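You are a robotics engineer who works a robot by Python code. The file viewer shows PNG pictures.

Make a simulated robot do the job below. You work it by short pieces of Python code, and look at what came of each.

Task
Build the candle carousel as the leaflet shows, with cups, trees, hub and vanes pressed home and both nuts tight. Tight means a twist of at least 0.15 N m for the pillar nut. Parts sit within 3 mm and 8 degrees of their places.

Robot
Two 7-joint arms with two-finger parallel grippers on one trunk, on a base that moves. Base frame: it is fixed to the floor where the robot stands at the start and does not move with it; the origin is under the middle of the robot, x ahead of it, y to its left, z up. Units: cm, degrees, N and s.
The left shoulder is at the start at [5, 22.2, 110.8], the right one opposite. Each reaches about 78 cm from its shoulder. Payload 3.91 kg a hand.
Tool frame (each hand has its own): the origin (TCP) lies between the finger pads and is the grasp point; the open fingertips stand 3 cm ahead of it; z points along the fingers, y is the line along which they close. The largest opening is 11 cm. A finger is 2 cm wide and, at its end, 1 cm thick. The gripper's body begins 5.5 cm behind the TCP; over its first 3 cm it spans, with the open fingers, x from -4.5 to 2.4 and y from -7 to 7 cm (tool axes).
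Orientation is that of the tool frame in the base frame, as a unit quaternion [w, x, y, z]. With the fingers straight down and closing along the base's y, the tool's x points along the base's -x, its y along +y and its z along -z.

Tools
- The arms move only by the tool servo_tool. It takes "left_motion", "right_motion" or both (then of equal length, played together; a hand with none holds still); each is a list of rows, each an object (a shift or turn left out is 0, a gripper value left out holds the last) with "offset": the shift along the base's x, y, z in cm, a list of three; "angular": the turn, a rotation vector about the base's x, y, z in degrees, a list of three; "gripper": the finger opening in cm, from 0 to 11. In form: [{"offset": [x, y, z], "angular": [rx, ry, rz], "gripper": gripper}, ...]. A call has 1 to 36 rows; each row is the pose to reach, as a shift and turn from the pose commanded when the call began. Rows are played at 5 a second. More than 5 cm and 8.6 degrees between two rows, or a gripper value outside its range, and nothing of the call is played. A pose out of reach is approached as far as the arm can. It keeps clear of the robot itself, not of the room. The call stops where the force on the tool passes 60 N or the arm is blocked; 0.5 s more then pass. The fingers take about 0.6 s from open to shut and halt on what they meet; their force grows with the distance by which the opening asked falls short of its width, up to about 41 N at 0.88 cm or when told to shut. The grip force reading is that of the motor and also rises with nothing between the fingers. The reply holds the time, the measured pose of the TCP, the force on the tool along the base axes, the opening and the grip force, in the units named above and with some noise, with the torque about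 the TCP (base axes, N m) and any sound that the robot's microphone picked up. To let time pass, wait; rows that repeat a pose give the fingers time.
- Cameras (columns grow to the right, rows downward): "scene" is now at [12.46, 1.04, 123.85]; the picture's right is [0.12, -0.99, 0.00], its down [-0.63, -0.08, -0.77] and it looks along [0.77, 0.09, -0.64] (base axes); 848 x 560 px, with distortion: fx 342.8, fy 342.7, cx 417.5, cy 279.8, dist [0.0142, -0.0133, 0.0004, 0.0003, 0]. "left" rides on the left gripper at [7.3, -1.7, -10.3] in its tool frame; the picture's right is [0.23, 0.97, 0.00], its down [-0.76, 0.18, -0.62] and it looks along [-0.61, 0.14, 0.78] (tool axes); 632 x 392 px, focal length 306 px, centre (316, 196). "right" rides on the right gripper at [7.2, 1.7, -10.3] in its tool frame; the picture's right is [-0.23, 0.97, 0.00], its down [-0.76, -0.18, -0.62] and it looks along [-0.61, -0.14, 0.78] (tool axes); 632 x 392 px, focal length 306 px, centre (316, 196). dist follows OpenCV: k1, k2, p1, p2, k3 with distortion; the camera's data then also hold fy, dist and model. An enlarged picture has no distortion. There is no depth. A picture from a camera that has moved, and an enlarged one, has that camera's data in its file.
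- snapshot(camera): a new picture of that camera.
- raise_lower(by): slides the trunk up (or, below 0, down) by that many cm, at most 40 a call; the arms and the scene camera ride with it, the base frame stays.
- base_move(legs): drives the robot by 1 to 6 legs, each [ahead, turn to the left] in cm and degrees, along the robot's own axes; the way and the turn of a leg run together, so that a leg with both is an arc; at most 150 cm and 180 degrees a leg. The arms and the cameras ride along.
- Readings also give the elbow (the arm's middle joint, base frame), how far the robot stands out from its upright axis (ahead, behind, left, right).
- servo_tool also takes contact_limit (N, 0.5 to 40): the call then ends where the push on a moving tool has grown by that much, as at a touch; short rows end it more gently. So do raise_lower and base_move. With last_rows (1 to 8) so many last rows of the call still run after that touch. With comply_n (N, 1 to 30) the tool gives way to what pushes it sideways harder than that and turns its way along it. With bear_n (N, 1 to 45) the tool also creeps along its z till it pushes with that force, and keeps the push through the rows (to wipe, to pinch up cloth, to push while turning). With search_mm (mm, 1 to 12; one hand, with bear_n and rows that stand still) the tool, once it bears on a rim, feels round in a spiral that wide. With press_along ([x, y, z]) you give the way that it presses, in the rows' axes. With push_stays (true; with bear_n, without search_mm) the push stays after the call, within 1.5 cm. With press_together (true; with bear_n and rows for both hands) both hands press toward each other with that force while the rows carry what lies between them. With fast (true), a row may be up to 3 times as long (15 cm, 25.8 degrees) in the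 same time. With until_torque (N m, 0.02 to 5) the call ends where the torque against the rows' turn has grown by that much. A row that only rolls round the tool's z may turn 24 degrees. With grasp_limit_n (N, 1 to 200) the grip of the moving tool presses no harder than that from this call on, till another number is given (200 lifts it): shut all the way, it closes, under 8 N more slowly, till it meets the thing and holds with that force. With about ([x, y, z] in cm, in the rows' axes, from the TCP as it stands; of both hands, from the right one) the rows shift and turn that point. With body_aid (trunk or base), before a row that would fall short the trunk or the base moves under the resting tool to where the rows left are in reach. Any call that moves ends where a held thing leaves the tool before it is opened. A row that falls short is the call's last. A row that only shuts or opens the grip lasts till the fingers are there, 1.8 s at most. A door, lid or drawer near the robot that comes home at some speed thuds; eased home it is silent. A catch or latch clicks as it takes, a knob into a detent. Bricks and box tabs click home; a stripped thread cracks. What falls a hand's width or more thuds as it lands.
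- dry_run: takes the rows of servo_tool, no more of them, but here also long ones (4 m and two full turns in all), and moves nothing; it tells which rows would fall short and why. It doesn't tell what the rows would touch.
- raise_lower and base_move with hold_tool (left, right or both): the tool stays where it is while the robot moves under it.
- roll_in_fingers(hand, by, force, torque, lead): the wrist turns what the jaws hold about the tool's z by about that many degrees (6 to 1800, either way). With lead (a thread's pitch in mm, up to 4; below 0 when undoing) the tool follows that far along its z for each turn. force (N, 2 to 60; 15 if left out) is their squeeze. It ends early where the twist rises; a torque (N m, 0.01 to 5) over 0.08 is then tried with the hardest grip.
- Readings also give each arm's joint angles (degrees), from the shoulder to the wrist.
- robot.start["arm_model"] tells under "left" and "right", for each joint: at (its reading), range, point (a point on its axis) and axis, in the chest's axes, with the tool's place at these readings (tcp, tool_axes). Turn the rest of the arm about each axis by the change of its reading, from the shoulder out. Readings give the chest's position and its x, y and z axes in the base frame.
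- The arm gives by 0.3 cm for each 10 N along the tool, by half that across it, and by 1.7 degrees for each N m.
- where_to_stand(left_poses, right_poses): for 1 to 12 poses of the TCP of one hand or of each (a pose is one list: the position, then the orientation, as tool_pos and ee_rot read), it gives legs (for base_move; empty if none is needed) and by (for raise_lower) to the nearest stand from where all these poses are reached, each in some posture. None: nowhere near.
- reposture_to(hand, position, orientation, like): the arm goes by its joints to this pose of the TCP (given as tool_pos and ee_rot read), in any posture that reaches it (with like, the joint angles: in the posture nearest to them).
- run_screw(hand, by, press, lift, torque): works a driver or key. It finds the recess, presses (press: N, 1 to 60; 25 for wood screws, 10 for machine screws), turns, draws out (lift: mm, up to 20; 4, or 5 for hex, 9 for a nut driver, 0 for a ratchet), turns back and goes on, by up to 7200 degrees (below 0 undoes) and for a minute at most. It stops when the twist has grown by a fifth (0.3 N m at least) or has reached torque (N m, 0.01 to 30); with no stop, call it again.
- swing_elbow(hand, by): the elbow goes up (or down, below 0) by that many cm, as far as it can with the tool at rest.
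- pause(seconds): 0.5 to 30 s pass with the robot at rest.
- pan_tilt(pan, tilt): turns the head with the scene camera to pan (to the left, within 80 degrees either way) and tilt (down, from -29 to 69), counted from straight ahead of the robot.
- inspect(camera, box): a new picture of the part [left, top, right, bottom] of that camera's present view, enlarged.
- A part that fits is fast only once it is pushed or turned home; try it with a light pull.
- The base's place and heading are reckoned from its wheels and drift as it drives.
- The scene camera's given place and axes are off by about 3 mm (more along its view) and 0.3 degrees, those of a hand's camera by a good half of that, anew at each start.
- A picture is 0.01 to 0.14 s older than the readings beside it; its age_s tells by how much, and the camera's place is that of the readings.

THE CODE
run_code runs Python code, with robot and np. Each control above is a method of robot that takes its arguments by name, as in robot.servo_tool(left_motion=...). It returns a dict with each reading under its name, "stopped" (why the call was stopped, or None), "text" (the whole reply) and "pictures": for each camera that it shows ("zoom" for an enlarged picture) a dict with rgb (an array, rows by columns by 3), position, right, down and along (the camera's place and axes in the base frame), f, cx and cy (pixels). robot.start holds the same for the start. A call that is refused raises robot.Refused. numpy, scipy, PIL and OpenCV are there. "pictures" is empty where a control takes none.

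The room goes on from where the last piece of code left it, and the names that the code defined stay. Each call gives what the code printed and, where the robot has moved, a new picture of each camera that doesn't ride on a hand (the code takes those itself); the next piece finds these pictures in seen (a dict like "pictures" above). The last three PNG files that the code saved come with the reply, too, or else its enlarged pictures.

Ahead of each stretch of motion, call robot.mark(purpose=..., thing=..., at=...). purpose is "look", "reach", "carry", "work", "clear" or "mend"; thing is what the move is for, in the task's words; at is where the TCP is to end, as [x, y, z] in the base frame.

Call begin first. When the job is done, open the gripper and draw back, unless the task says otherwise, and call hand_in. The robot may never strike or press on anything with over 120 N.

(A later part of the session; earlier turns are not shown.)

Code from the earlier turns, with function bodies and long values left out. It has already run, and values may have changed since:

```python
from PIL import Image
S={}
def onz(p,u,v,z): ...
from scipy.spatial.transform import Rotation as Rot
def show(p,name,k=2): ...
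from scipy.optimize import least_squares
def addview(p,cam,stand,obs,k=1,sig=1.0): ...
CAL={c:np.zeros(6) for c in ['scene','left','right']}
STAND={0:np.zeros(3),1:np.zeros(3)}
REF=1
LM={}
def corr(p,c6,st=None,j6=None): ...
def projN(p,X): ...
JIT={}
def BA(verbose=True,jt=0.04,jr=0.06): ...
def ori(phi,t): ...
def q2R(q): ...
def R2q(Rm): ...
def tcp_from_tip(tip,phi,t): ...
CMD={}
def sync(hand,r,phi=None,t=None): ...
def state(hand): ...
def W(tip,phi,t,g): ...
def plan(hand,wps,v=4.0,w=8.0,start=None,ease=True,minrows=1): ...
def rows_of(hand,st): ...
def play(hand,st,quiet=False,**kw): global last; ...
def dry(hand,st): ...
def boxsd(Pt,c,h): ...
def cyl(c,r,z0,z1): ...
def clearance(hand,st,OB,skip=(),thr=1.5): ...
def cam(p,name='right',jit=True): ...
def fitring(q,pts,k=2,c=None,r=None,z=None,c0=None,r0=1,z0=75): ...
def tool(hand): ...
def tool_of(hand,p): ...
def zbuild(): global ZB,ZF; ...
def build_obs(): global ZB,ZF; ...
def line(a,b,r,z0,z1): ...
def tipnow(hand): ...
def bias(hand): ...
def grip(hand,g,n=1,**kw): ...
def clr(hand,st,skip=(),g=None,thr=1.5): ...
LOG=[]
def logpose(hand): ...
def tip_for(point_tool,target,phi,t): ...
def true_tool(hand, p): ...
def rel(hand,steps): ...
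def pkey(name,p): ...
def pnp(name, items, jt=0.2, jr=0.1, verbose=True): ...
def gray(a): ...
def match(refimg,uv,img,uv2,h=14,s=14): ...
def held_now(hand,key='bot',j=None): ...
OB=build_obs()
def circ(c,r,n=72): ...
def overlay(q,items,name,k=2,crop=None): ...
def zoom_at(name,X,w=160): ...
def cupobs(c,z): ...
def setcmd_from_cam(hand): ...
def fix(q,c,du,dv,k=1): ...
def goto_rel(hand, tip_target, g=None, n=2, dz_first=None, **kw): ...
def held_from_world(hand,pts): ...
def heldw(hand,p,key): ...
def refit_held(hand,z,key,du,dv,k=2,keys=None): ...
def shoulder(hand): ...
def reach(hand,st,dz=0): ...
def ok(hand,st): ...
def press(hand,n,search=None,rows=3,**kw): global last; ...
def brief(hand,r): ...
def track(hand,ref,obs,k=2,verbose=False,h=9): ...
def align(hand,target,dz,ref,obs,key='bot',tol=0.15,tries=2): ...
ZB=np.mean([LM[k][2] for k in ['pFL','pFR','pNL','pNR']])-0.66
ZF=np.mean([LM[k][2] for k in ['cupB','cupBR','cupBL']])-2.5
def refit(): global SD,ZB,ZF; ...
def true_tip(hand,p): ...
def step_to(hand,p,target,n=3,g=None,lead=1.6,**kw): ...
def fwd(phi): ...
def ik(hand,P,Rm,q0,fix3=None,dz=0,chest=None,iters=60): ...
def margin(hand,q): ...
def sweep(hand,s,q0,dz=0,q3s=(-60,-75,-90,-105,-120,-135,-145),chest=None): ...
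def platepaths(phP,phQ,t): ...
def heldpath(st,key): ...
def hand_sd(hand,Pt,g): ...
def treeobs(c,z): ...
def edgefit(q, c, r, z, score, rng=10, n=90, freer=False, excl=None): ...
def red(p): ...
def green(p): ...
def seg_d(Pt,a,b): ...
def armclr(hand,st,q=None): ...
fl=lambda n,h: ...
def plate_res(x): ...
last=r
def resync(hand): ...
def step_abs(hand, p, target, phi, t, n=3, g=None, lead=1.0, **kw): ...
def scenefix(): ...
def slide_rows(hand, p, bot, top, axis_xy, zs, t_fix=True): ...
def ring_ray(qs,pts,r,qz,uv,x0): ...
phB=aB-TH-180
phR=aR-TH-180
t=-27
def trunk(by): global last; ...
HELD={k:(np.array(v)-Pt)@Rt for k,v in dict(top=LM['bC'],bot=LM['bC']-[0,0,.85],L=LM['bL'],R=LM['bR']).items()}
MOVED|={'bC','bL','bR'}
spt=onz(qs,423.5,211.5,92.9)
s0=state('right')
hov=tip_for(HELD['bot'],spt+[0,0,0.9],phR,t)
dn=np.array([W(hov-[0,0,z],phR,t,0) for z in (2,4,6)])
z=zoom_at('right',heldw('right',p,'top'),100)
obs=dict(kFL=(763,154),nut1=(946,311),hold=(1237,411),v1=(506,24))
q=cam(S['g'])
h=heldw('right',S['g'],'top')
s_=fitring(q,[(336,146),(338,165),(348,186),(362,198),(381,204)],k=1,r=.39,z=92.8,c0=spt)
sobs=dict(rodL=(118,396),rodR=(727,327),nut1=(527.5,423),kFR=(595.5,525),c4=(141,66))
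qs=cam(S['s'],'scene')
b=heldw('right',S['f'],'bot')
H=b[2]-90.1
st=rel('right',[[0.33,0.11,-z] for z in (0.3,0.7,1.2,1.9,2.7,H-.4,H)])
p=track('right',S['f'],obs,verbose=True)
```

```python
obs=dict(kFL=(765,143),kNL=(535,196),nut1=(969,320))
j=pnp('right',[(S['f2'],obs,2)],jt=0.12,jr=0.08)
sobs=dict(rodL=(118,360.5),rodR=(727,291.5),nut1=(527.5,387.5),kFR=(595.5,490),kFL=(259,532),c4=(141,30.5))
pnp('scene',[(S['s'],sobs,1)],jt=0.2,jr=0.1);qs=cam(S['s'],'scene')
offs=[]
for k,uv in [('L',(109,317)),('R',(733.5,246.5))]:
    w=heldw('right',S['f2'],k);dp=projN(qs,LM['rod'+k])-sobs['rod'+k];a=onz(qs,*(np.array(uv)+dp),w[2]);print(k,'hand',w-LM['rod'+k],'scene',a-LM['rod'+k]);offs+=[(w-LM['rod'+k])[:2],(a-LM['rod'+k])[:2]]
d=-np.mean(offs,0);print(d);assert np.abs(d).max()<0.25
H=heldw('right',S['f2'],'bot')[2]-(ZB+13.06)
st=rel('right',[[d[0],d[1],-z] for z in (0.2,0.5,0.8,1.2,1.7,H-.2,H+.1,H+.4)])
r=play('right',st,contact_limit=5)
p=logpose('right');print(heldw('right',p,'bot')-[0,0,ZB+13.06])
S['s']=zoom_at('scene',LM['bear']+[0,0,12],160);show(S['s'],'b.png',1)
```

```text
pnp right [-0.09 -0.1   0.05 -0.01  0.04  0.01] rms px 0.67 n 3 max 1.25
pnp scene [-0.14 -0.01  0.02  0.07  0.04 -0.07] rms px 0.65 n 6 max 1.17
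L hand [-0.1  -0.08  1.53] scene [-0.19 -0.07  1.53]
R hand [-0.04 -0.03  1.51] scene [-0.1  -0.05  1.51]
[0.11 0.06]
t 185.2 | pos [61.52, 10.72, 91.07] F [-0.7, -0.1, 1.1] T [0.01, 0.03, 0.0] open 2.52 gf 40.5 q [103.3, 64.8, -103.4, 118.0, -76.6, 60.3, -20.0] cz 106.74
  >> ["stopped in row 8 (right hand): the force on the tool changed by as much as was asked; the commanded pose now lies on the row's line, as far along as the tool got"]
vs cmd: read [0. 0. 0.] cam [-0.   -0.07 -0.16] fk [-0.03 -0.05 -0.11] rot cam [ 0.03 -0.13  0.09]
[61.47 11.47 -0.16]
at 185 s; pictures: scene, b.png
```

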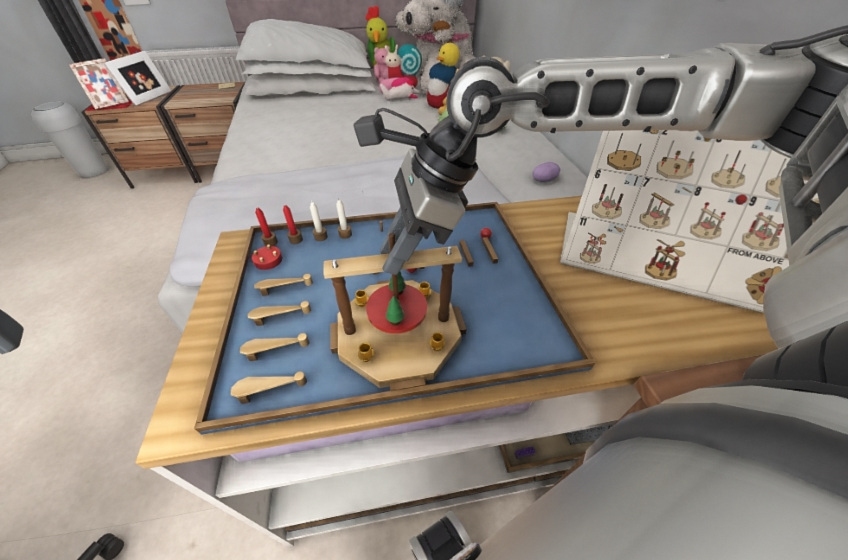

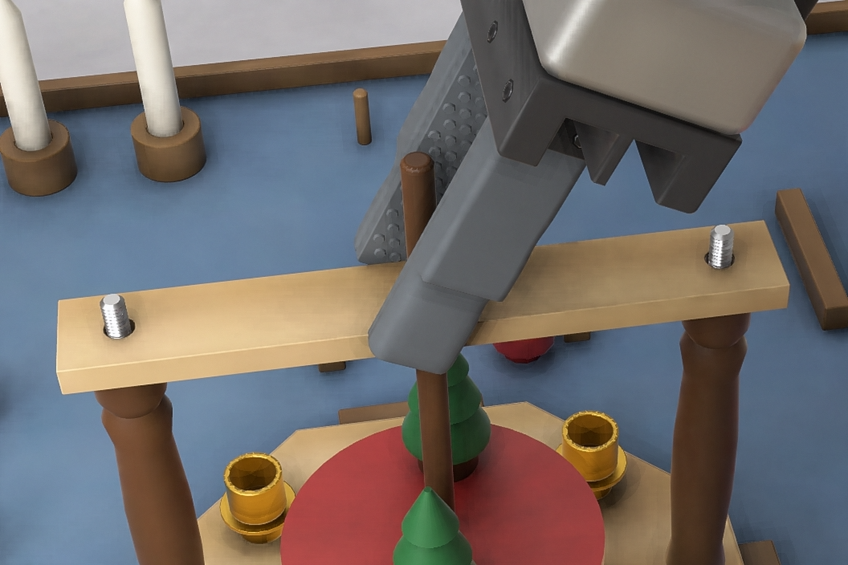

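```python
z1=zoom_at('scene',LM['rodR']-[0,0,.4],36);z2=zoom_at('scene',LM['nut2'],36)
a=Image.fromarray(z1['rgb']).crop((274,80,574,480));b=Image.fromarray(z2['rgb']).crop((174,80,674,480))
im=Image.new('RGB',(800,400));im.paste(a,(0,0));im.paste(b,(300,0));im.resize((1400,700),Image.BICUBIC).save('a.png')
q=cam(z1,'scene',False);print((projN(q,LM['rodR']-[0,0,1])-projN(q,LM['rodR']))*1.75)
q=cam(z2,'scene',False);print((projN(q,fl('nut2',0))-[174,80])*1.75+[525,0],(projN(q,fl('nut2',1))-[174,80])*1.75+[525,0],(projN(q,fl('nut2',0)+[0,1,0])-[174,80])*1.75+[525,0],(projN(q,fl('nut2',0)+[1,0,0])-[174,80])*1.75+[525,0])
```

```text
[-12.64 148.94]
[947.27 489.71] [964.31 393.04] [827.86 496.13] [920.58 415.05]
at 185 s; pictures: a.png
```

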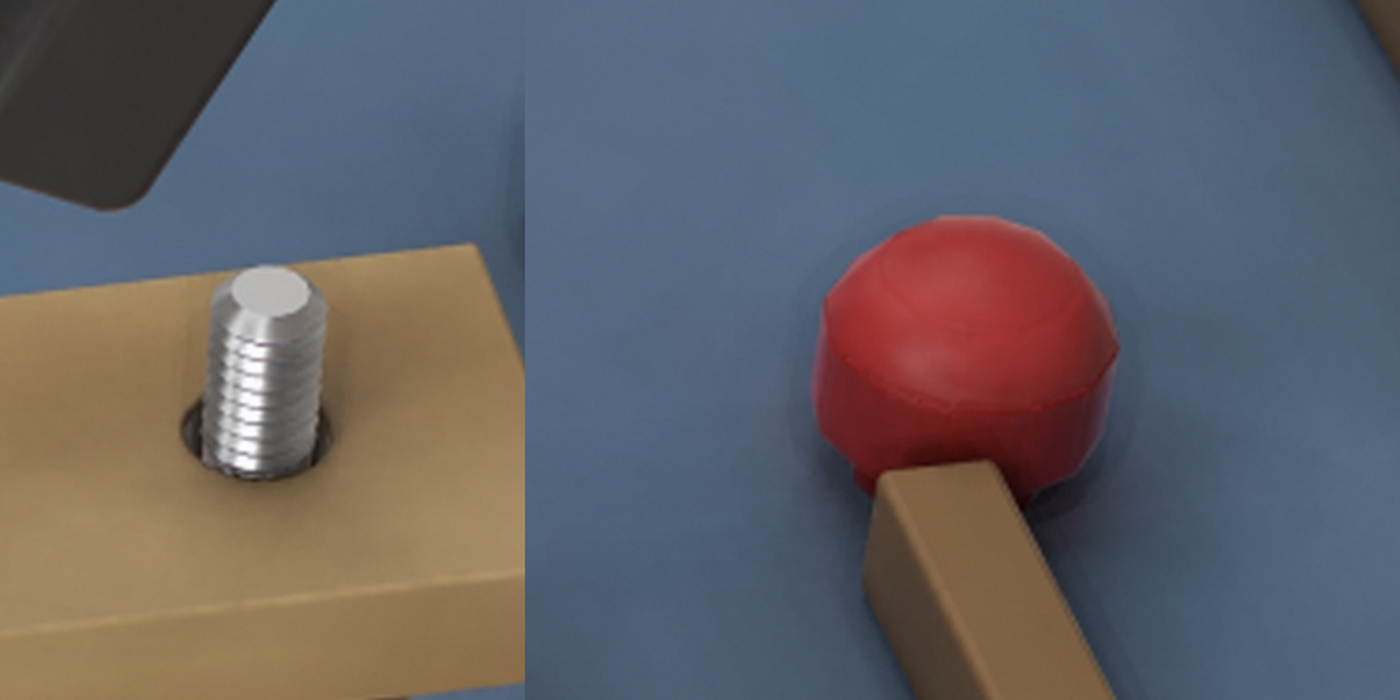

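```python
ZBM=ZB+13.06+0.85
cB=(LM['rodL']+LM['rodR'])/2;uB=(LM['rodL']-LM['rodR'])/15.05
OB['top']=np.vstack([cyl(cB+uB*k,1.3,ZBM-.85,ZBM) for k in np.linspace(-7.7,7.7,16)])
OB['spin']=cyl(LM['bear'],.45,ZB,92.95)
robot.mark(purpose="clear",thing="beam",at=(CMD['right']['P']+[0,0,6]).tolist())
r=grip('right',3.7,quiet=True)
s0=state('right');phn=-80
tn=np.array([*LM['nut1'][:2],ZF+0.7])
robot.mark(purpose="reach",thing="first nut",at=tcp_from_tip(tn,phn,0).tolist())
st=plan('right',[W(s0[:3]+[0,-1,3],phR,-26,3.7),W(s0[:3]+[2,-2.5,6],phR,-22,3.7),W([71,8,91],-85,-10,3.7),W([75,8.1,83],-81,-2,3.7),W(tn+[0,0,3.3],phn,0,3.7)])
print(len(st),clr('right',np.vstack([st,[W(tn,phn,0,3.5)]]),thr=1.6),reach('right',st).max());armclr('right',st);ok('right',st)
r=play('right',st);p=logpose('right');S['f']=p
overlay(cam(p),[(fl('nut1',1.7),1.19,'cyan'),(fl('nut1',.8),1.19,'yellow')],'right.png')
z=zoom_at('right',LM['nut1'],130);S['g']=z;overlay(cam(z),[(fl('nut1',1.7),1.19,'cyan'),(fl('nut1',.8),1.19,'yellow')],'a.png',k=1)
```

```text
9 {('nut1', 'finger'): (0.58, 9.0), ('spin', 'finger'): (0.69, 0.7), ('rest3', 'finger'): (0.71, 9.0), ('top', 'finger'): (1.48, 0.0)} 49.0
arm clear 9.6 end q [  93.   41. -111.   75.  -83.   72.  -47.] elbow [ 59. -14. 107.]
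t 188.0 | pos [75.77, 8.25, 79.73] F [-0.2, 0.5, 0.2] T [0.01, 0.0, 0.02] open 3.67 gf 0.1 q [91.9, 40.5, -109.3, 74.7, -84.1, 73.5, -46.7] cz 106.94
  cmd-meas [-0.06 -0.11  0.07] [ 0.73  0.01 -0.15]
vs cmd: read [ 0.06  0.11 -0.07] cam [-0.06 -0.07  0.01] fk [0.04 0.03 0.06] rot cam [-0.57 -0.12  0.19]
at 188 s; pictures: scene, right.png, a.png
```

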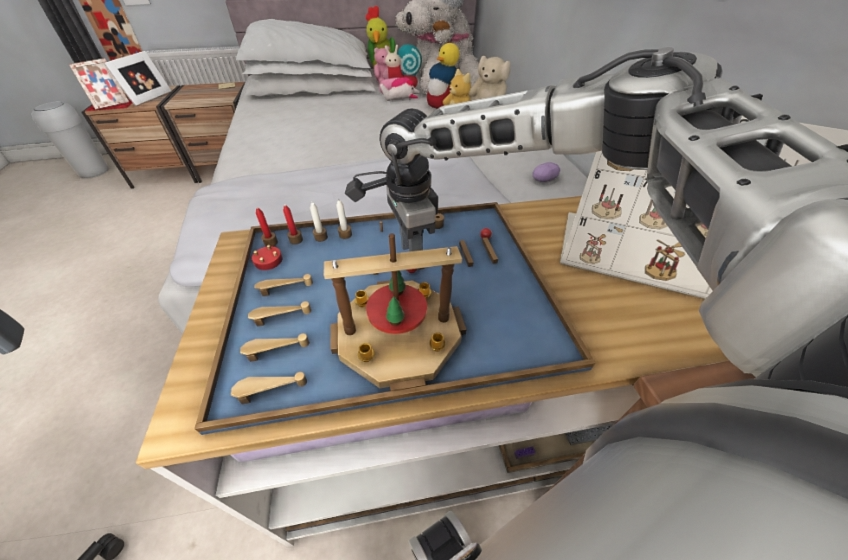

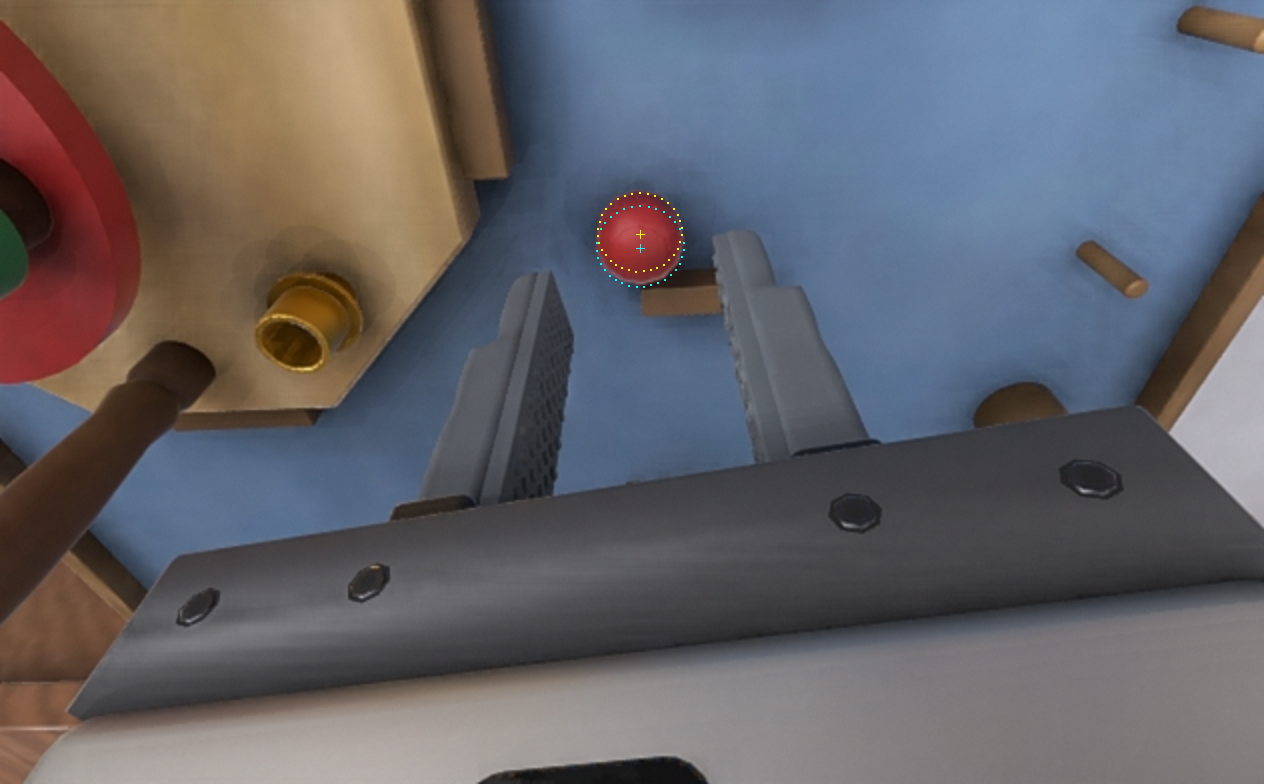

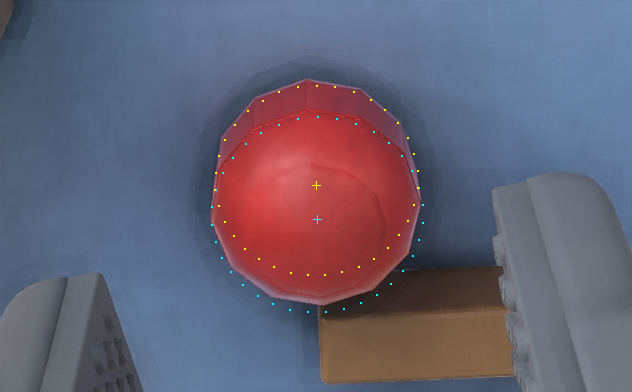

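```python
resync('right')
obs=dict(kFR=(292,342),nut1=(639,238))
j=pnp('right',[(S['f'],obs,2)],jt=0.1,jr=0.06)
c=onz(cam(S['g']),316,208,ZF+1.58);print(c,LM['nut1'])
c=(c+LM['nut1'])/2
tn=np.array([*c[:2],ZF+0.55])
Pt,Rt=step_abs('right',S['f'],tn,phn,0,lead=2.0,g=3.3,quiet=True)
p=logpose('right');Rt=LOG[-1]['Rc'];print(last['right_wrist_force'],LOG[-1]['cam']+3*Rt[:,2]-tn)
r=grip('right',0)
assert 1.9<r['right_opening']<2.5
HELD={k:(np.array([*c[:2],ZF+h])-Pt)@Rt for k,h in dict(top=1.58,low=.66,bot=0).items()};print(HELD)
MOVED|={'nut1'};del OB['nut1']
s0=state('right');phL=-90
hov=tip_for(HELD['bot'],LM['rodL']+[0,0,1.3],phL,0)
robot.mark(purpose="carry",thing="first nut to the left rod",at=tcp_from_tip(hov-[0,0,1.4],phL,0).tolist())
st=plan('right',[W(s0[:3]+[-0.3,0.3,3],phn,0,0),W([71,14,88],-84,0,0),W([65,18.5,92.7],-88,0,0),W(hov,phL,0,0)])
print(len(st),clr('right',st,g=2.3,thr=2));armclr('right',st);ok('right',st)
r=play('right',st);p=logpose('right');S['f']=p;show(p,'right.png')
z=zoom_at('right',heldw('right',p,'bot'),130);S['g']=z
overlay(cam(z),[(heldw('right',z,'top'),1.19,'cyan'),(heldw('right',z,'low'),1.19,'yellow'),(LM['rodL'],.2,'lime'),(LM['rodL']-[0,0,.9],.36,'lime')],'a.png',k=1)
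S['s']=zoom_at('scene',LM['rodL']+[0,0,1],70);show(S['s'],'b.png',1)
```

```text
pnp right [ 0.06 -0.08 -0.   -0.    0.01  0.02] rms px 0.35 n 2 max 0.48
[75.74  8.14 74.38] [75.71  8.14 73.94]
vs cmd: read [-0.06 -0.12  0.  ] cam [-0.05 -0.25 -0.11] fk [ 0.04 -0.04 -0.03] rot cam [ 0.09 -0.15  0.16]
[0.2, -0.3, 0.2] [ 0.01 -0.03 -0.12]
t 189.6 | pos [75.85, 8.42, 76.37] F [0.7, -1.5, -0.1] T [0.02, 0.0, 0.02] open 2.2 gf 41.5 q [87.7, 39.3, -109.5, 72.2, -85.2, 69.3, -47.5] cz 106.95
  cmd-meas [-0.07 -0.06 -0.03] [-0.18  0.14 -0.15]
{'top': array([-0.  , -0.01,  1.97]), 'low': array([-0.  , -0.01,  2.89]), 'bot': array([-0.  , -0.01,  3.55])}
9 {('rest3', 'finger'): (1.79, 0.0), ('rodL', 'finger'): (1.79, 8.0)}
arm clear 8.6 end q [ 109.   32. -102.   99.  -75.   86.   -5.] elbow [ 59. -10. 115.]
t 191.9 | pos [60.62, 18.7, 94.54] F [-0.2, -0.4, 0.1] T [0.01, 0.0, 0.02] open 2.2 gf 41.1 q [109.4, 31.7, -102.9, 99.1, -74.0, 85.1, -4.7] cz 106.97
  cmd-meas [ 0.11  0.17 -0.15] [-0.08 -0.08  0.18]
vs cmd: read [-0.11 -0.17  0.15] cam [-0.22 -0.07 -0.12] fk [-0.03 -0.1   0.02] rot cam [ 0.18  0.06 -0.17]
at 192 s; pictures: scene, right.png, a.png, b.png
```

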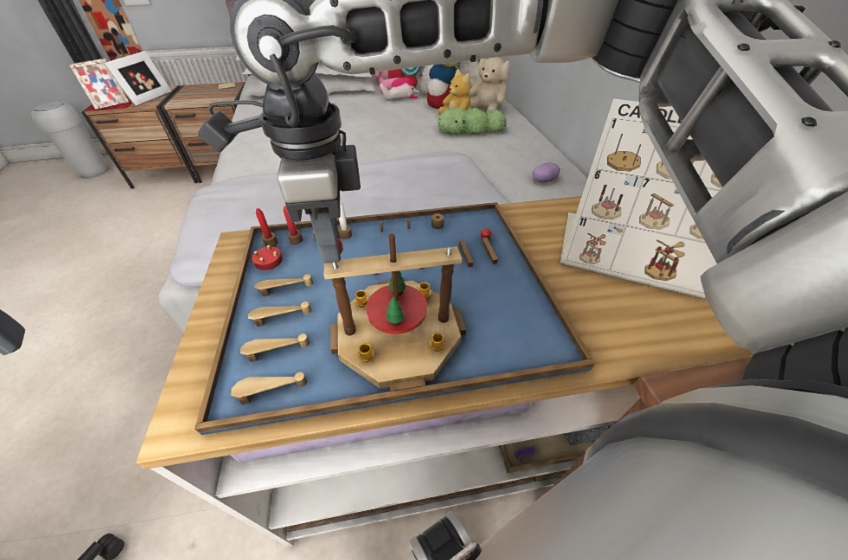

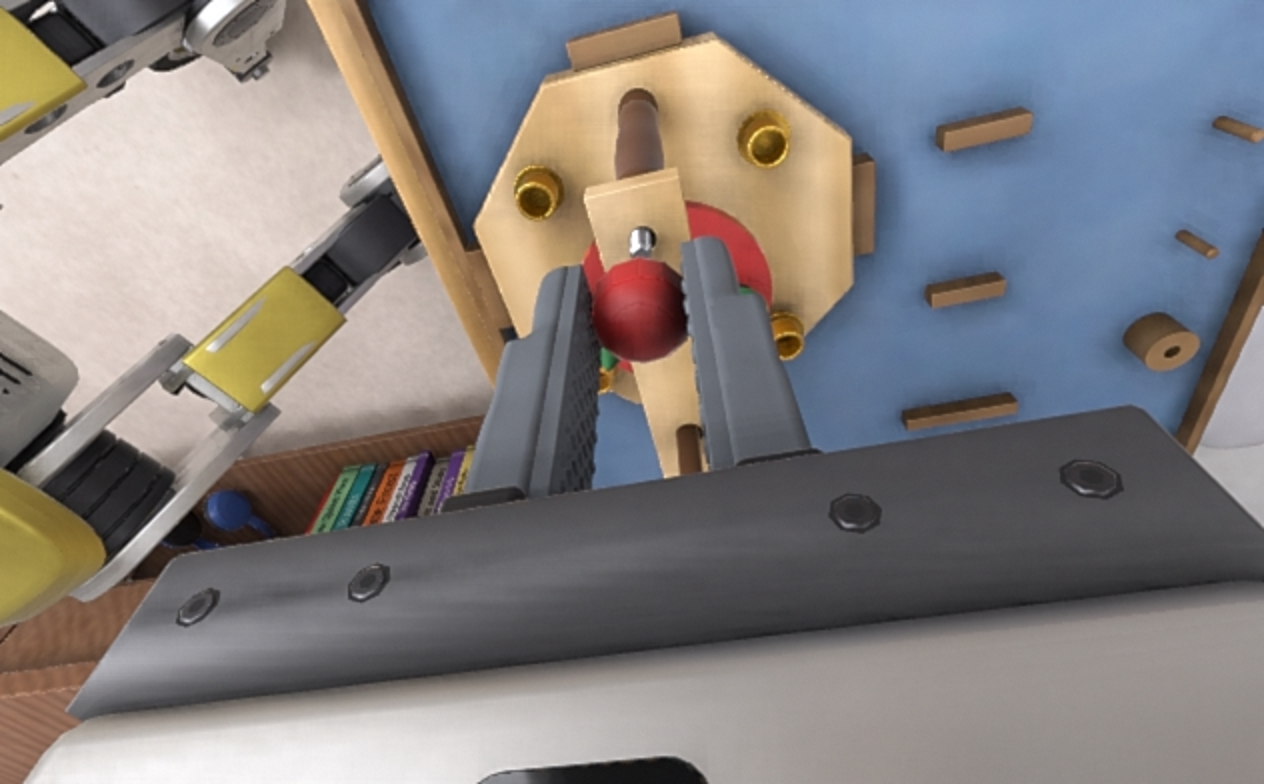

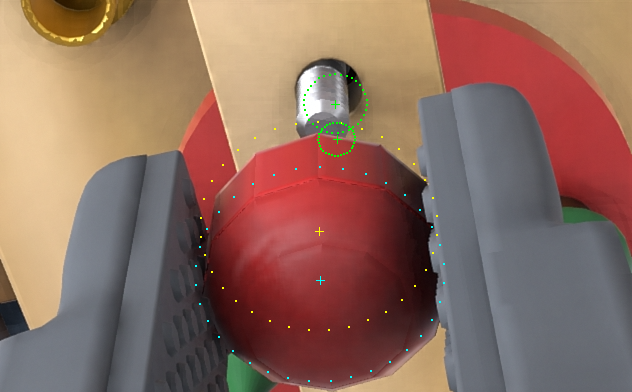

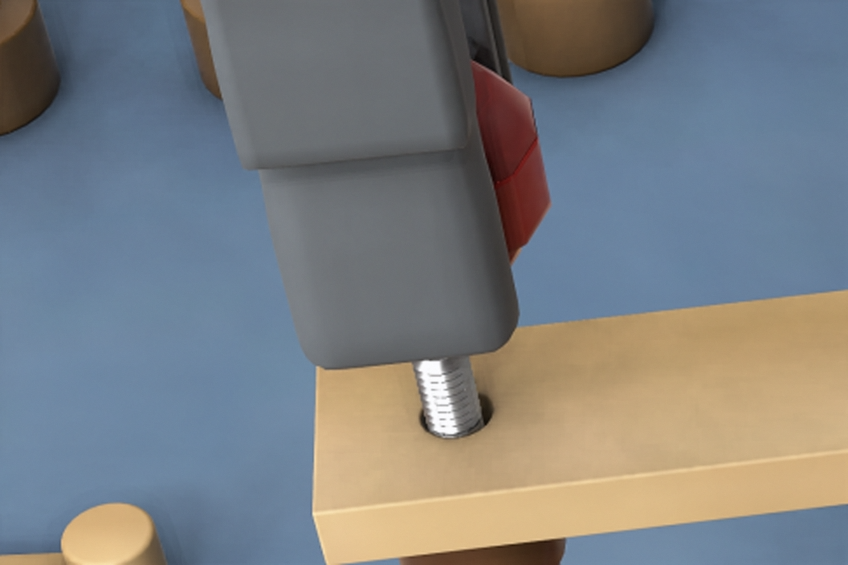

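```python
obs=dict(kFL=(766,146),kNL=(535,200),hold=(1173,352))
j=pnp('right',[(S['f'],obs,2),(S['g'],dict(rodL=(321,141)),1)],jt=0.12,jr=0.06)
print({k:heldw('right',S['f'],k)-LM['rodL'] for k in HELD})
S['s1']=zoom_at('scene',LM['bear']+[0,0,12],170)
qs=cam(S['s1'],'scene',False);print({n:projN(qs,LM[n]) for n in ['rodR','kFL','kFR','c4']})
overlay(qs,[(LM['rodR'],.2,'lime'),(LM['kFL'],.9,'lime'),(LM['kFR'],.9,'lime')],'a.png',k=1)
qs=cam(S['s'],'scene',False)
overlay(qs,[(heldw('right',S['f'],'top'),1.19,'cyan'),(heldw('right',S['f'],'low'),1.19,'yellow'),(LM['rodL']-[0,0,.9],.3,'lime')],'b.png',k=1)
```

```text
pnp right [ 0.18 -0.08 -0.19 -0.09  0.01 -0.05] rms px 1.33 n 4 max 2.59
{'top': array([-0.05, -0.17,  2.58]), 'low': array([-0.06, -0.17,  1.66]), 'bot': array([-0.06, -0.17,  1.  ])}
{'rodR': array([705.81, 238.3 ]), 'kFL': array([264.12, 464.55]), 'kFR': array([580.94, 425.05]), 'c4': array([154.77,  -9.99])}
at 192 s; pictures: a.png, b.png
```

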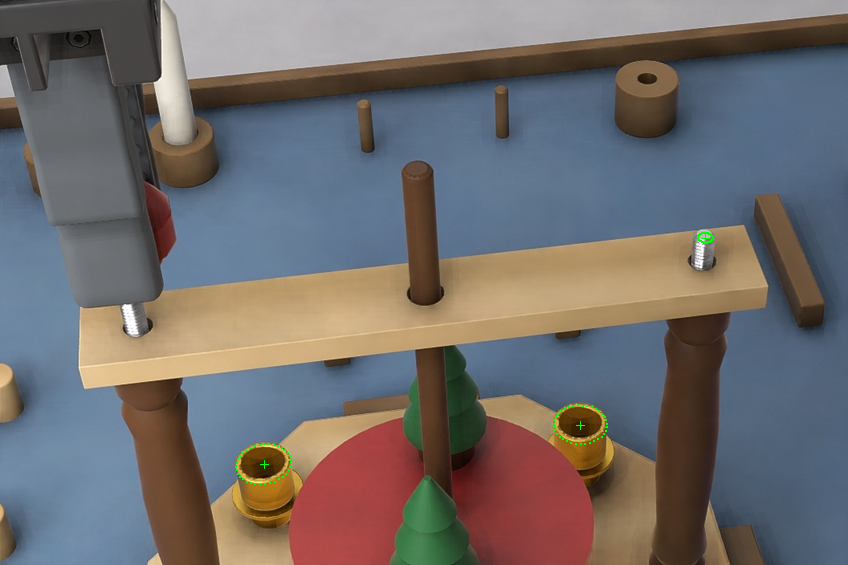

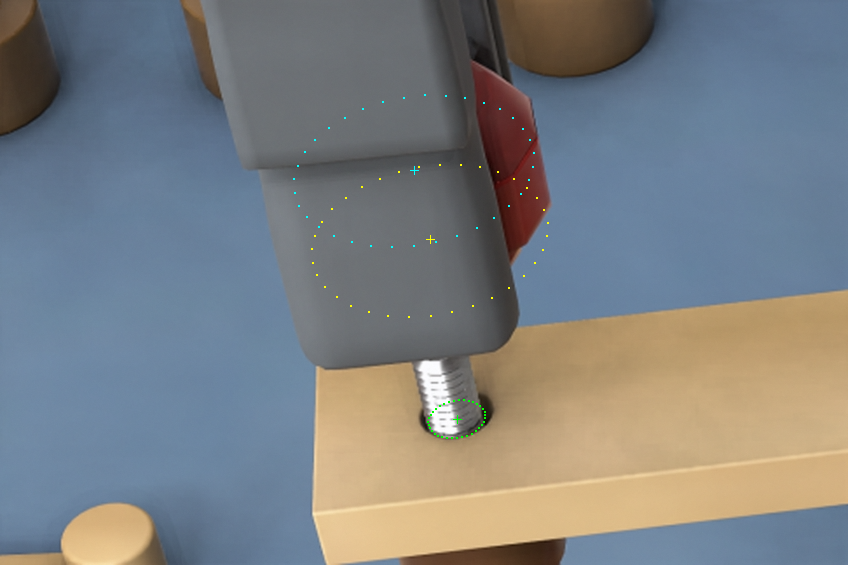

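```python
def joint(hand,hobs,sobs,rings,x0,verbose=True):
    # hobs/sobs: lists of (picture,point,uv,k,sigma); rings: (camera,picture,pts,r,dz) on the part's axis
    def f(x):
        jh,js,c=x[:6],x[6:12],x[12:];out=[jh/np.array([.13]*3+[.07]*3),js/np.array([.12]*3+[.08]*3),(c-x0)/0.5]
        for p,X,uv,k,sg in hobs: out.append((projN(corr(p,CAL[hand],None,jh),X)-np.array(uv)/k)/sg)
        for p,X,uv,k,sg in sobs: out.append((projN(corr(p,CAL['scene'],None,js),X)-np.array(uv)/k)/sg)
        for cm,p,pts,r,dz in rings:
            q=corr(p,CAL[cm],None,js if cm=='scene' else jh)
            out.append(np.array([np.hypot(*(onz(q,u,v,c[2]+dz)[:2]-c[:2]))-r for u,v in pts])/0.025)
        return np.concatenate(out)
    s=least_squares(f,np.concatenate([np.zeros(12),x0]),loss='soft_l1',f_scale=2)
    JIT[pkey(hand,hobs[0][0])]=s.x[:6]
    if sobs: JIT[pkey('scene',sobs[0][0])]=s.x[6:12]
    if verbose: print('jh',s.x[:6],'js',s.x[6:12],'res',np.round(s.fun[15:],1))
    return s.x[12:]
F_,G_=S['f'],S['g'];hl=LM['rodL']-[0,0,.92]
c=joint('right',[(F_,LM['kFL'],(766,146),2,.5),(F_,LM['kNL'],(535,200),2,.5),(F_,LM['hold'],(1173,352),2,1.5),(G_,LM['rodL'],(321,139),1,2.5),(G_,hl,(322,95),1,3)],
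 [(S['s1'],LM['rodR'],(704,235),1,1),(S['s1'],LM['kFL'],(263,462.5),1,1),(S['s1'],LM['kFR'],(580,424),1,1),(S['s'],hl,(452.5,419),1,2)],
 [('right',G_,[(321,178),(260,194),(386,192),(204,280),(323,390),(265,377),(385,371)],1.19,1.58),('right',G_,[(320,134),(257,153),(380,145)],1.19,.66),('scene',S['s'],[(497,180),(538,137),(531,98)],1.18,1.58),('scene',S['s'],[(550,205),(527,245)],1.18,.66)],heldw('right',F_,'bot'))
print('nut bottom - rod top',c-LM['rodL']);Pt,Rt=true_tool('right',F_);print('in tool',(c-Pt)@Rt)
```

```text
jh [ 0.18 -0.08  0.15 -0.07  0.01 -0.01] js [-0.03 -0.03 -0.07  0.01 -0.01 -0.02] res [ 1.9  1.7 -0.4  2.5 -1.9 -0.6 -0.5 -4.7 -0.9 -1.2  0.5  0.9 -0.1  0.4
 -0.1 -0.7  0.6 -1.7  0.3  0.5 -0.3 -0.5  0.1  0.2 -2.5 -0.3 -0.1 -0.2
 -1.9  0.9  0.8 -0.2  0.8]
nut bottom - rod top [-0.   -0.29  1.31]
in tool [-0.14  0.02  3.58]
at 192 s; pictures: none, as the robot has not moved
```

```python
d0=(c-Pt)@Rt-HELD['bot']
for k in HELD: HELD[k]=HELD[k]+d0
off=c-LM['rodL']
st=rel('right',[[-off[0],-off[1],-z] for z in (0.45,0.9,1.2,1.45,1.7,1.95)])
r=play('right',st,contact_limit=3)
z=zoom_at('right',heldw('right',robot.snapshot(camera='right')['pictures']['right'],'bot'),130);S['g2']=z
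p=track('right',S['f'],obs,verbose=True);print(heldw('right',p,'bot')-LM['rodL'])
S['s']=zoom_at('scene',LM['rodL']+[0,0,1],70);qs=corr(S['s'],CAL['scene'],None,JIT[pkey('scene',S['s1'])])
overlay(qs,[(LM['rodL']+[0,0,1.58],1.19,'cyan'),(LM['rodL']+[0,0,.66],1.19,'yellow'),(hl,.3,'lime')],'b.png',k=1)
overlay(cam(z),[(heldw('right',z,'top'),1.19,'cyan'),(hl,.36,'lime')],'a.png',k=1)
```

```text
t 193.5 | pos [60.68, 19.16, 92.42] F [0.0, -0.8, 0.0] T [-0.01, 0.01, -0.04] open 2.2 gf 41.1 q [108.6, 30.9, -105.2, 99.2, -75.0, 82.3, -4.5] cz 106.69
  cmd-meas [0.05 0.01 0.02] [-0.08 -0.08  0.18]
pnp right [ 0.15  0.   -0.05  0.02  0.    0.02] rms px 0.18 n 3 max 0.27
[ 0.01  0.01 -0.68]
at 194 s; pictures: scene, b.png, a.png
```

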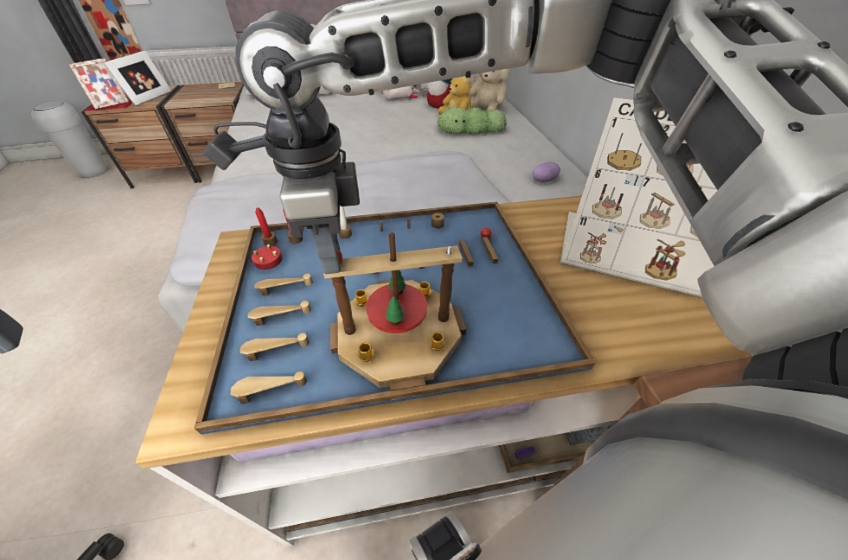

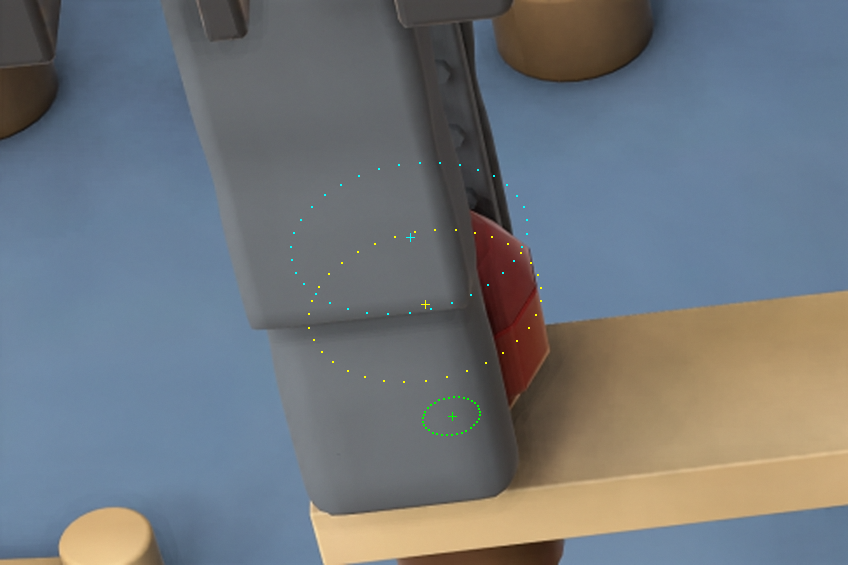

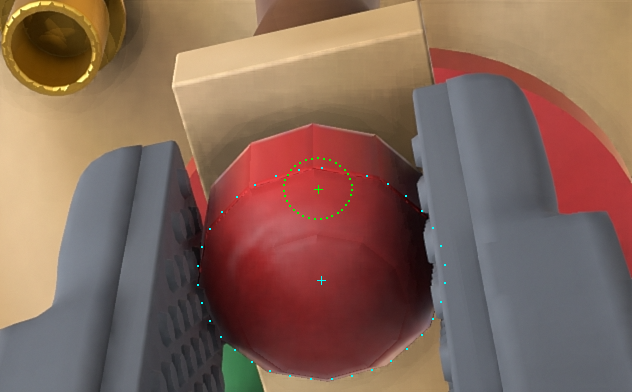

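```python
st=rel('right',[[0,0,-z] for z in (0.15,0.3,0.45,0.6)])
r=play('right',st,contact_limit=3)
p=track('right',S['f'],obs,verbose=True);print(heldw('right',p,'bot')-LM['rodL'],'beam top',ZBM-LM['rodL'][2])
S['s']=zoom_at('scene',LM['rodL']+[0,0,1],70);show(S['s'],'b.png',1)
```

```text
t 194.8 | pos [60.7, 19.22, 92.28] F [-0.6, -0.5, 0.7] T [-0.01, -0.06, 0.01] open 2.2 gf 40.5 q [108.4, 31.0, -105.2, 99.2, -75.2, 82.2, -4.4] cz 106.68
  >> ["stopped in row 4 (right hand): the force on the tool changed by as much as was asked; the commanded pose now lies on the row's line, as far along as the tool got"]
pnp right [ 0.03 -0.02 -0.05  0.01  0.01 -0.  ] rms px 0.09 n 3 max 0.14
[ 0.03 -0.04 -0.8 ] beam top -0.85304834096425
at 195 s; pictures: scene, b.png
```

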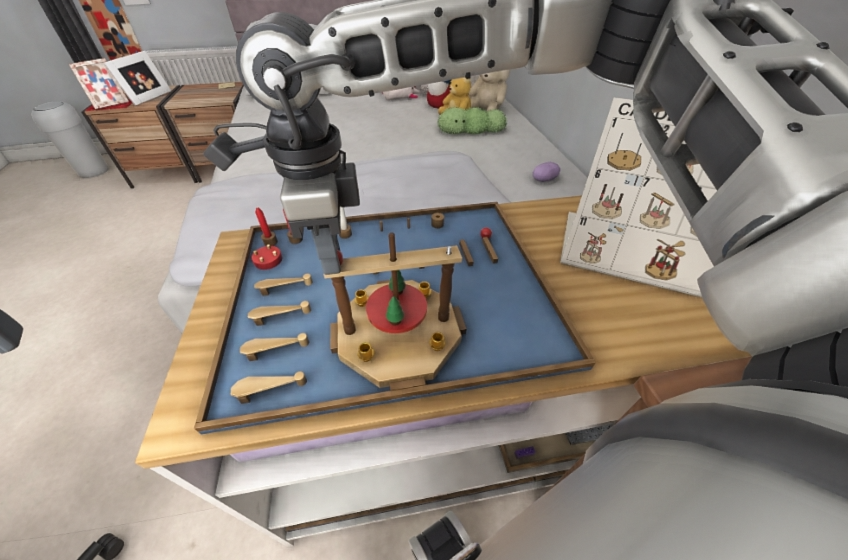

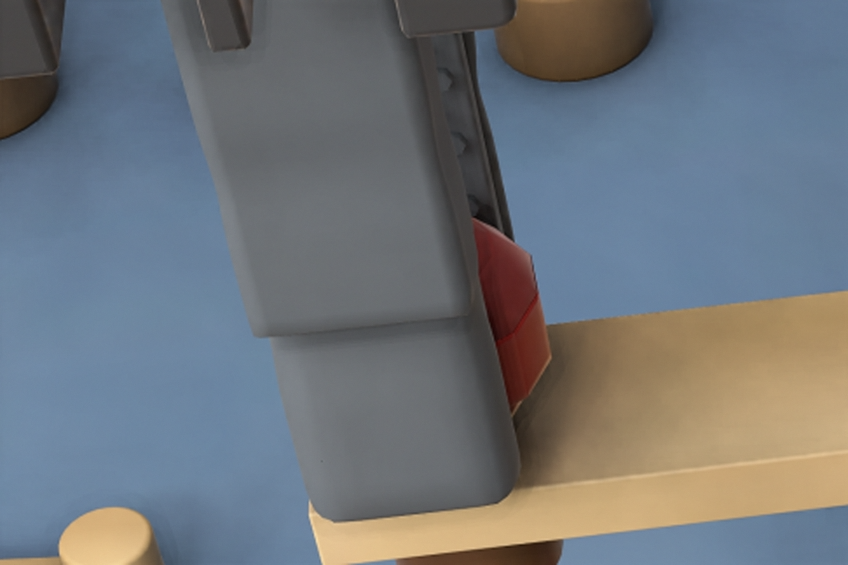

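```python
robot.mark(purpose="work",thing="first nut, screwed tight",at=(CMD['right']['P']-[0,0,0.1]).tolist())
r=robot.roll_in_fingers(hand='right',by=900,force=20,torque=0.22,lead=1.0);last=r;brief('right',r);print(r['right_ee_rot'])
S['s']=zoom_at('scene',LM['rodL']+[0,0,1],70);show(S['s'],'b.png',1)
```

```text
t 247.2 | pos [60.71, 18.92, 92.22] F [0.0, 0.1, -0.1] T [0.01, -0.01, -0.05] open 3.51 gf 0.2 q [89.6, 32.7, -81.2, 99.7, -88.3, 97.7, -1.8] cz 106.69
  >> ['fingers rolled: 900.0', 'strokes: 7']
[-0.008, 0.682, 0.732, 0.002]
at 247 s; pictures: scene, b.png
```

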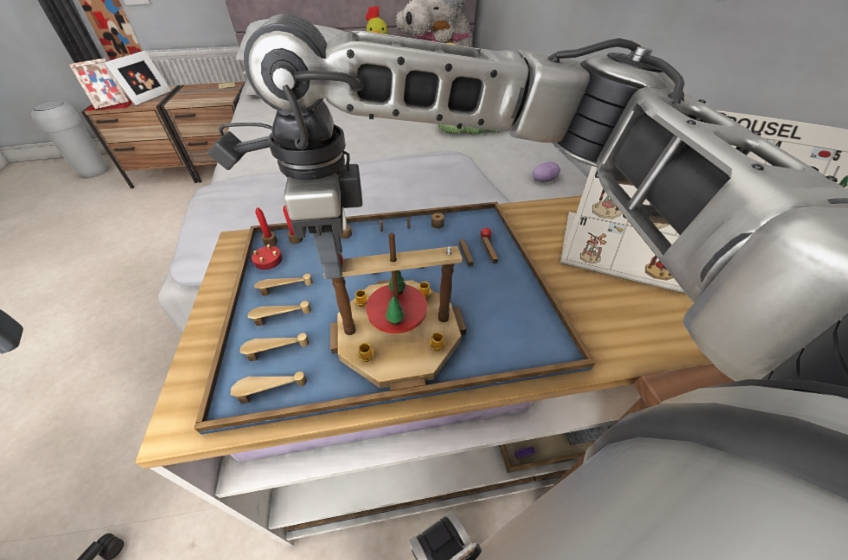

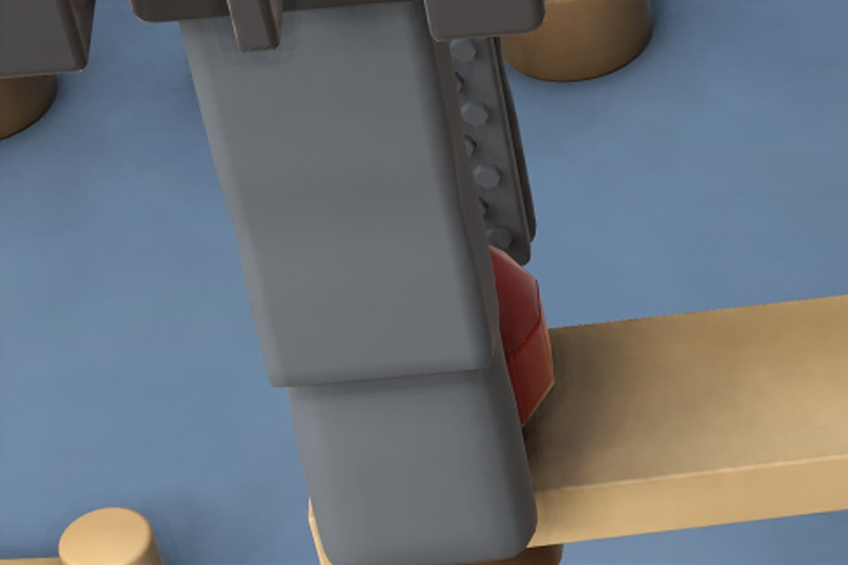

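```python
sync('right',r,phi=-90)
p=track('right',S['f'],obs,verbose=True);tp,Rt=true_tip('right',p);print('tip-rod',tp-LM['rodL'],Rot.from_matrix(Rt@ori(-90,0).T).as_rotvec(degrees=True))
z=zoom_at('right',LM['rodL'],130);S['g2']=z
overlay(cam(z),[(LM['rodL']+[0,0,-.92+1.58],1.19,'cyan'),(LM['rodL']+[0,0,-.92+.66],1.19,'yellow')],'a.png',k=2)
```

```text
pnp right [ 0.07 -0.13  0.02 -0.02 -0.    0.01] rms px 0.09 n 3 max 0.17
tip-rod [-0.01 -0.08 -0.32] [ 0.89  0.55 -0.8 ]
at 247 s; pictures: a.png
```

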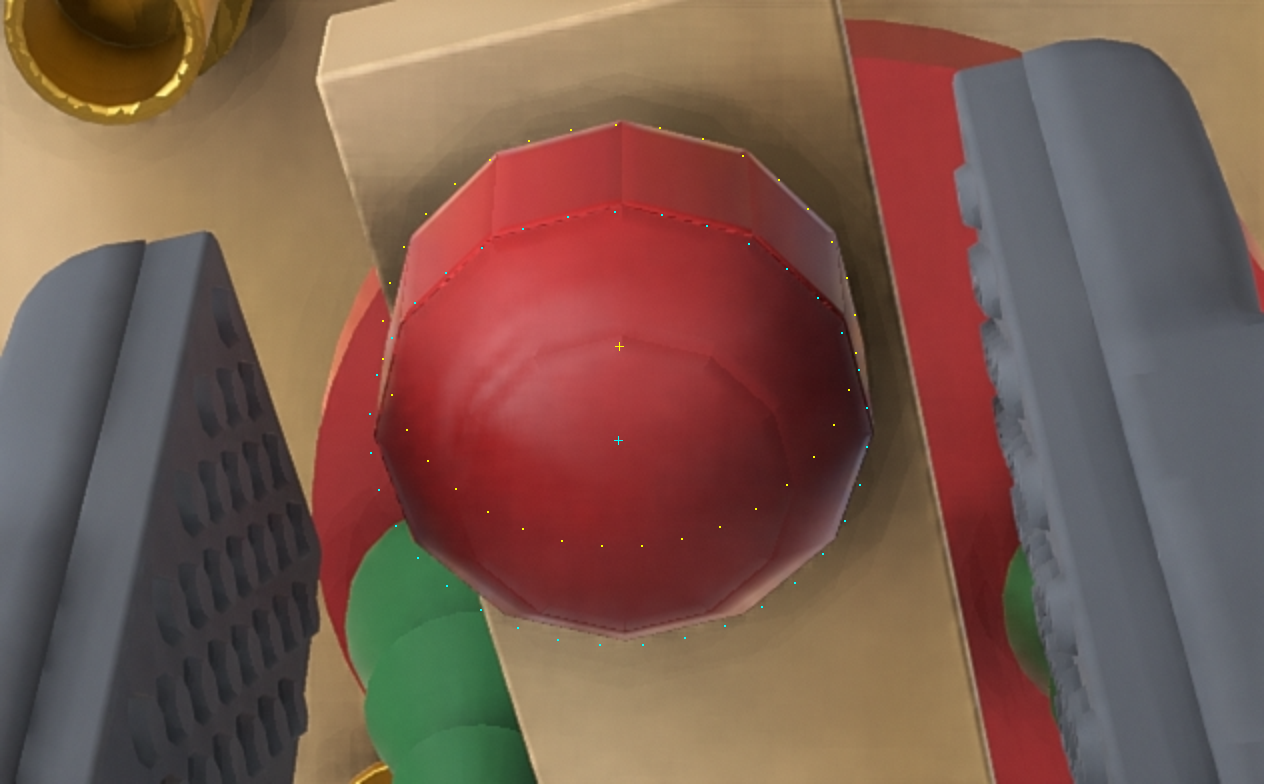

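```python
r=robot.roll_in_fingers(hand='right',by=540,force=20,torque=0.22,lead=1.0);last=r;brief('right',r);print(r['right_ee_rot'])
sync('right',r,phi=-90)
S['s2']=zoom_at('scene',LM['rodL']+[0,0,1],70);show(S['s2'],'b.png',1)
p=track('right',S['f'],obs,verbose=True);tp,Rt=true_tip('right',p);print('tip-rod',tp-LM['rodL'])
z=zoom_at('right',LM['rodL'],130)
overlay(cam(z),[(LM['rodL']+[0,0,-.92+1.58],1.19,'cyan'),(LM['rodL']+[0,0,-.92+.66],1.19,'yellow')],'a.png',k=1)
```

```text
t 270.6 | pos [60.69, 18.94, 92.2] F [0.2, -1.1, -0.7] T [-0.02, -0.02, -0.01] open 3.47 gf 0.1 q [87.0, 32.6, -77.9, 100.1, -90.4, 99.5, -9.5] cz 106.69
  >> ['fingers rolled: 172.0', 'strokes: 4', 'stopped: the twist at the wrist rose to the torque asked for']
[-0.009, 0.63, 0.777, 0.006]
track: only 2
tip-rod [-0.03  0.05 -0.34]
at 271 s; pictures: scene, b.png, a.png
```

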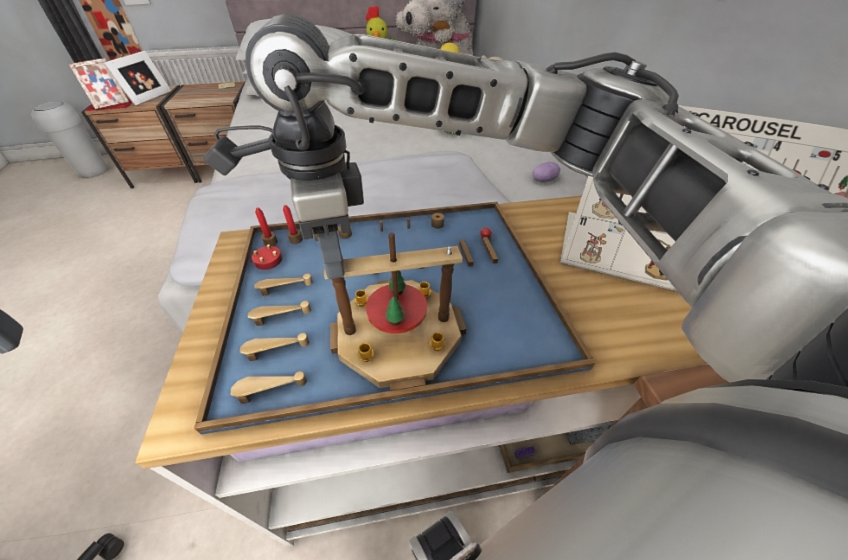

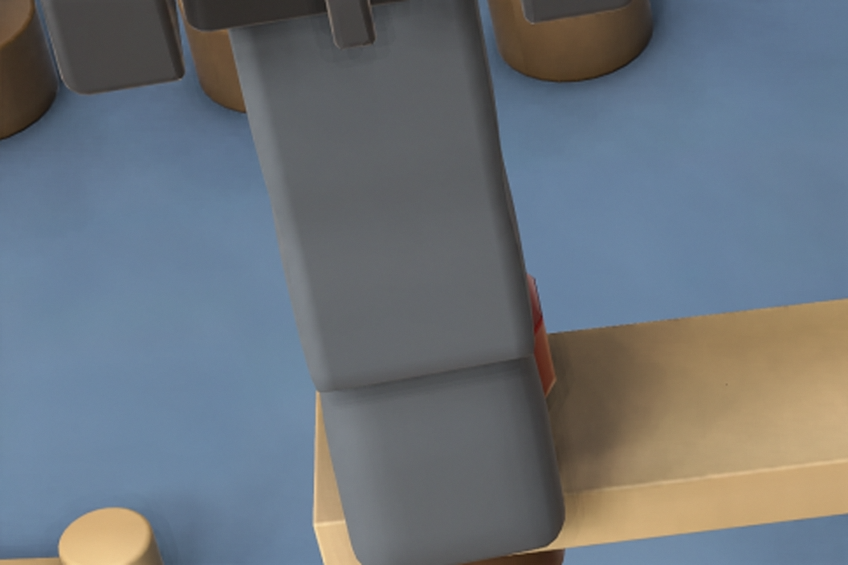

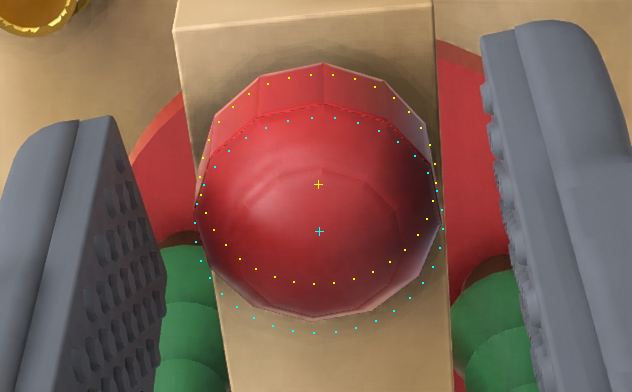

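```python
import inspect as _i
print(STAND,REF)
ps=robot.snapshot(camera='scene')['pictures']['scene']
show(ps,'s.png',2)
```

```text
{0: array([ 0.24,  0.15, -0.25]), 1: array([0., 0., 0.])} 1
at 271 s; pictures: s.png
```

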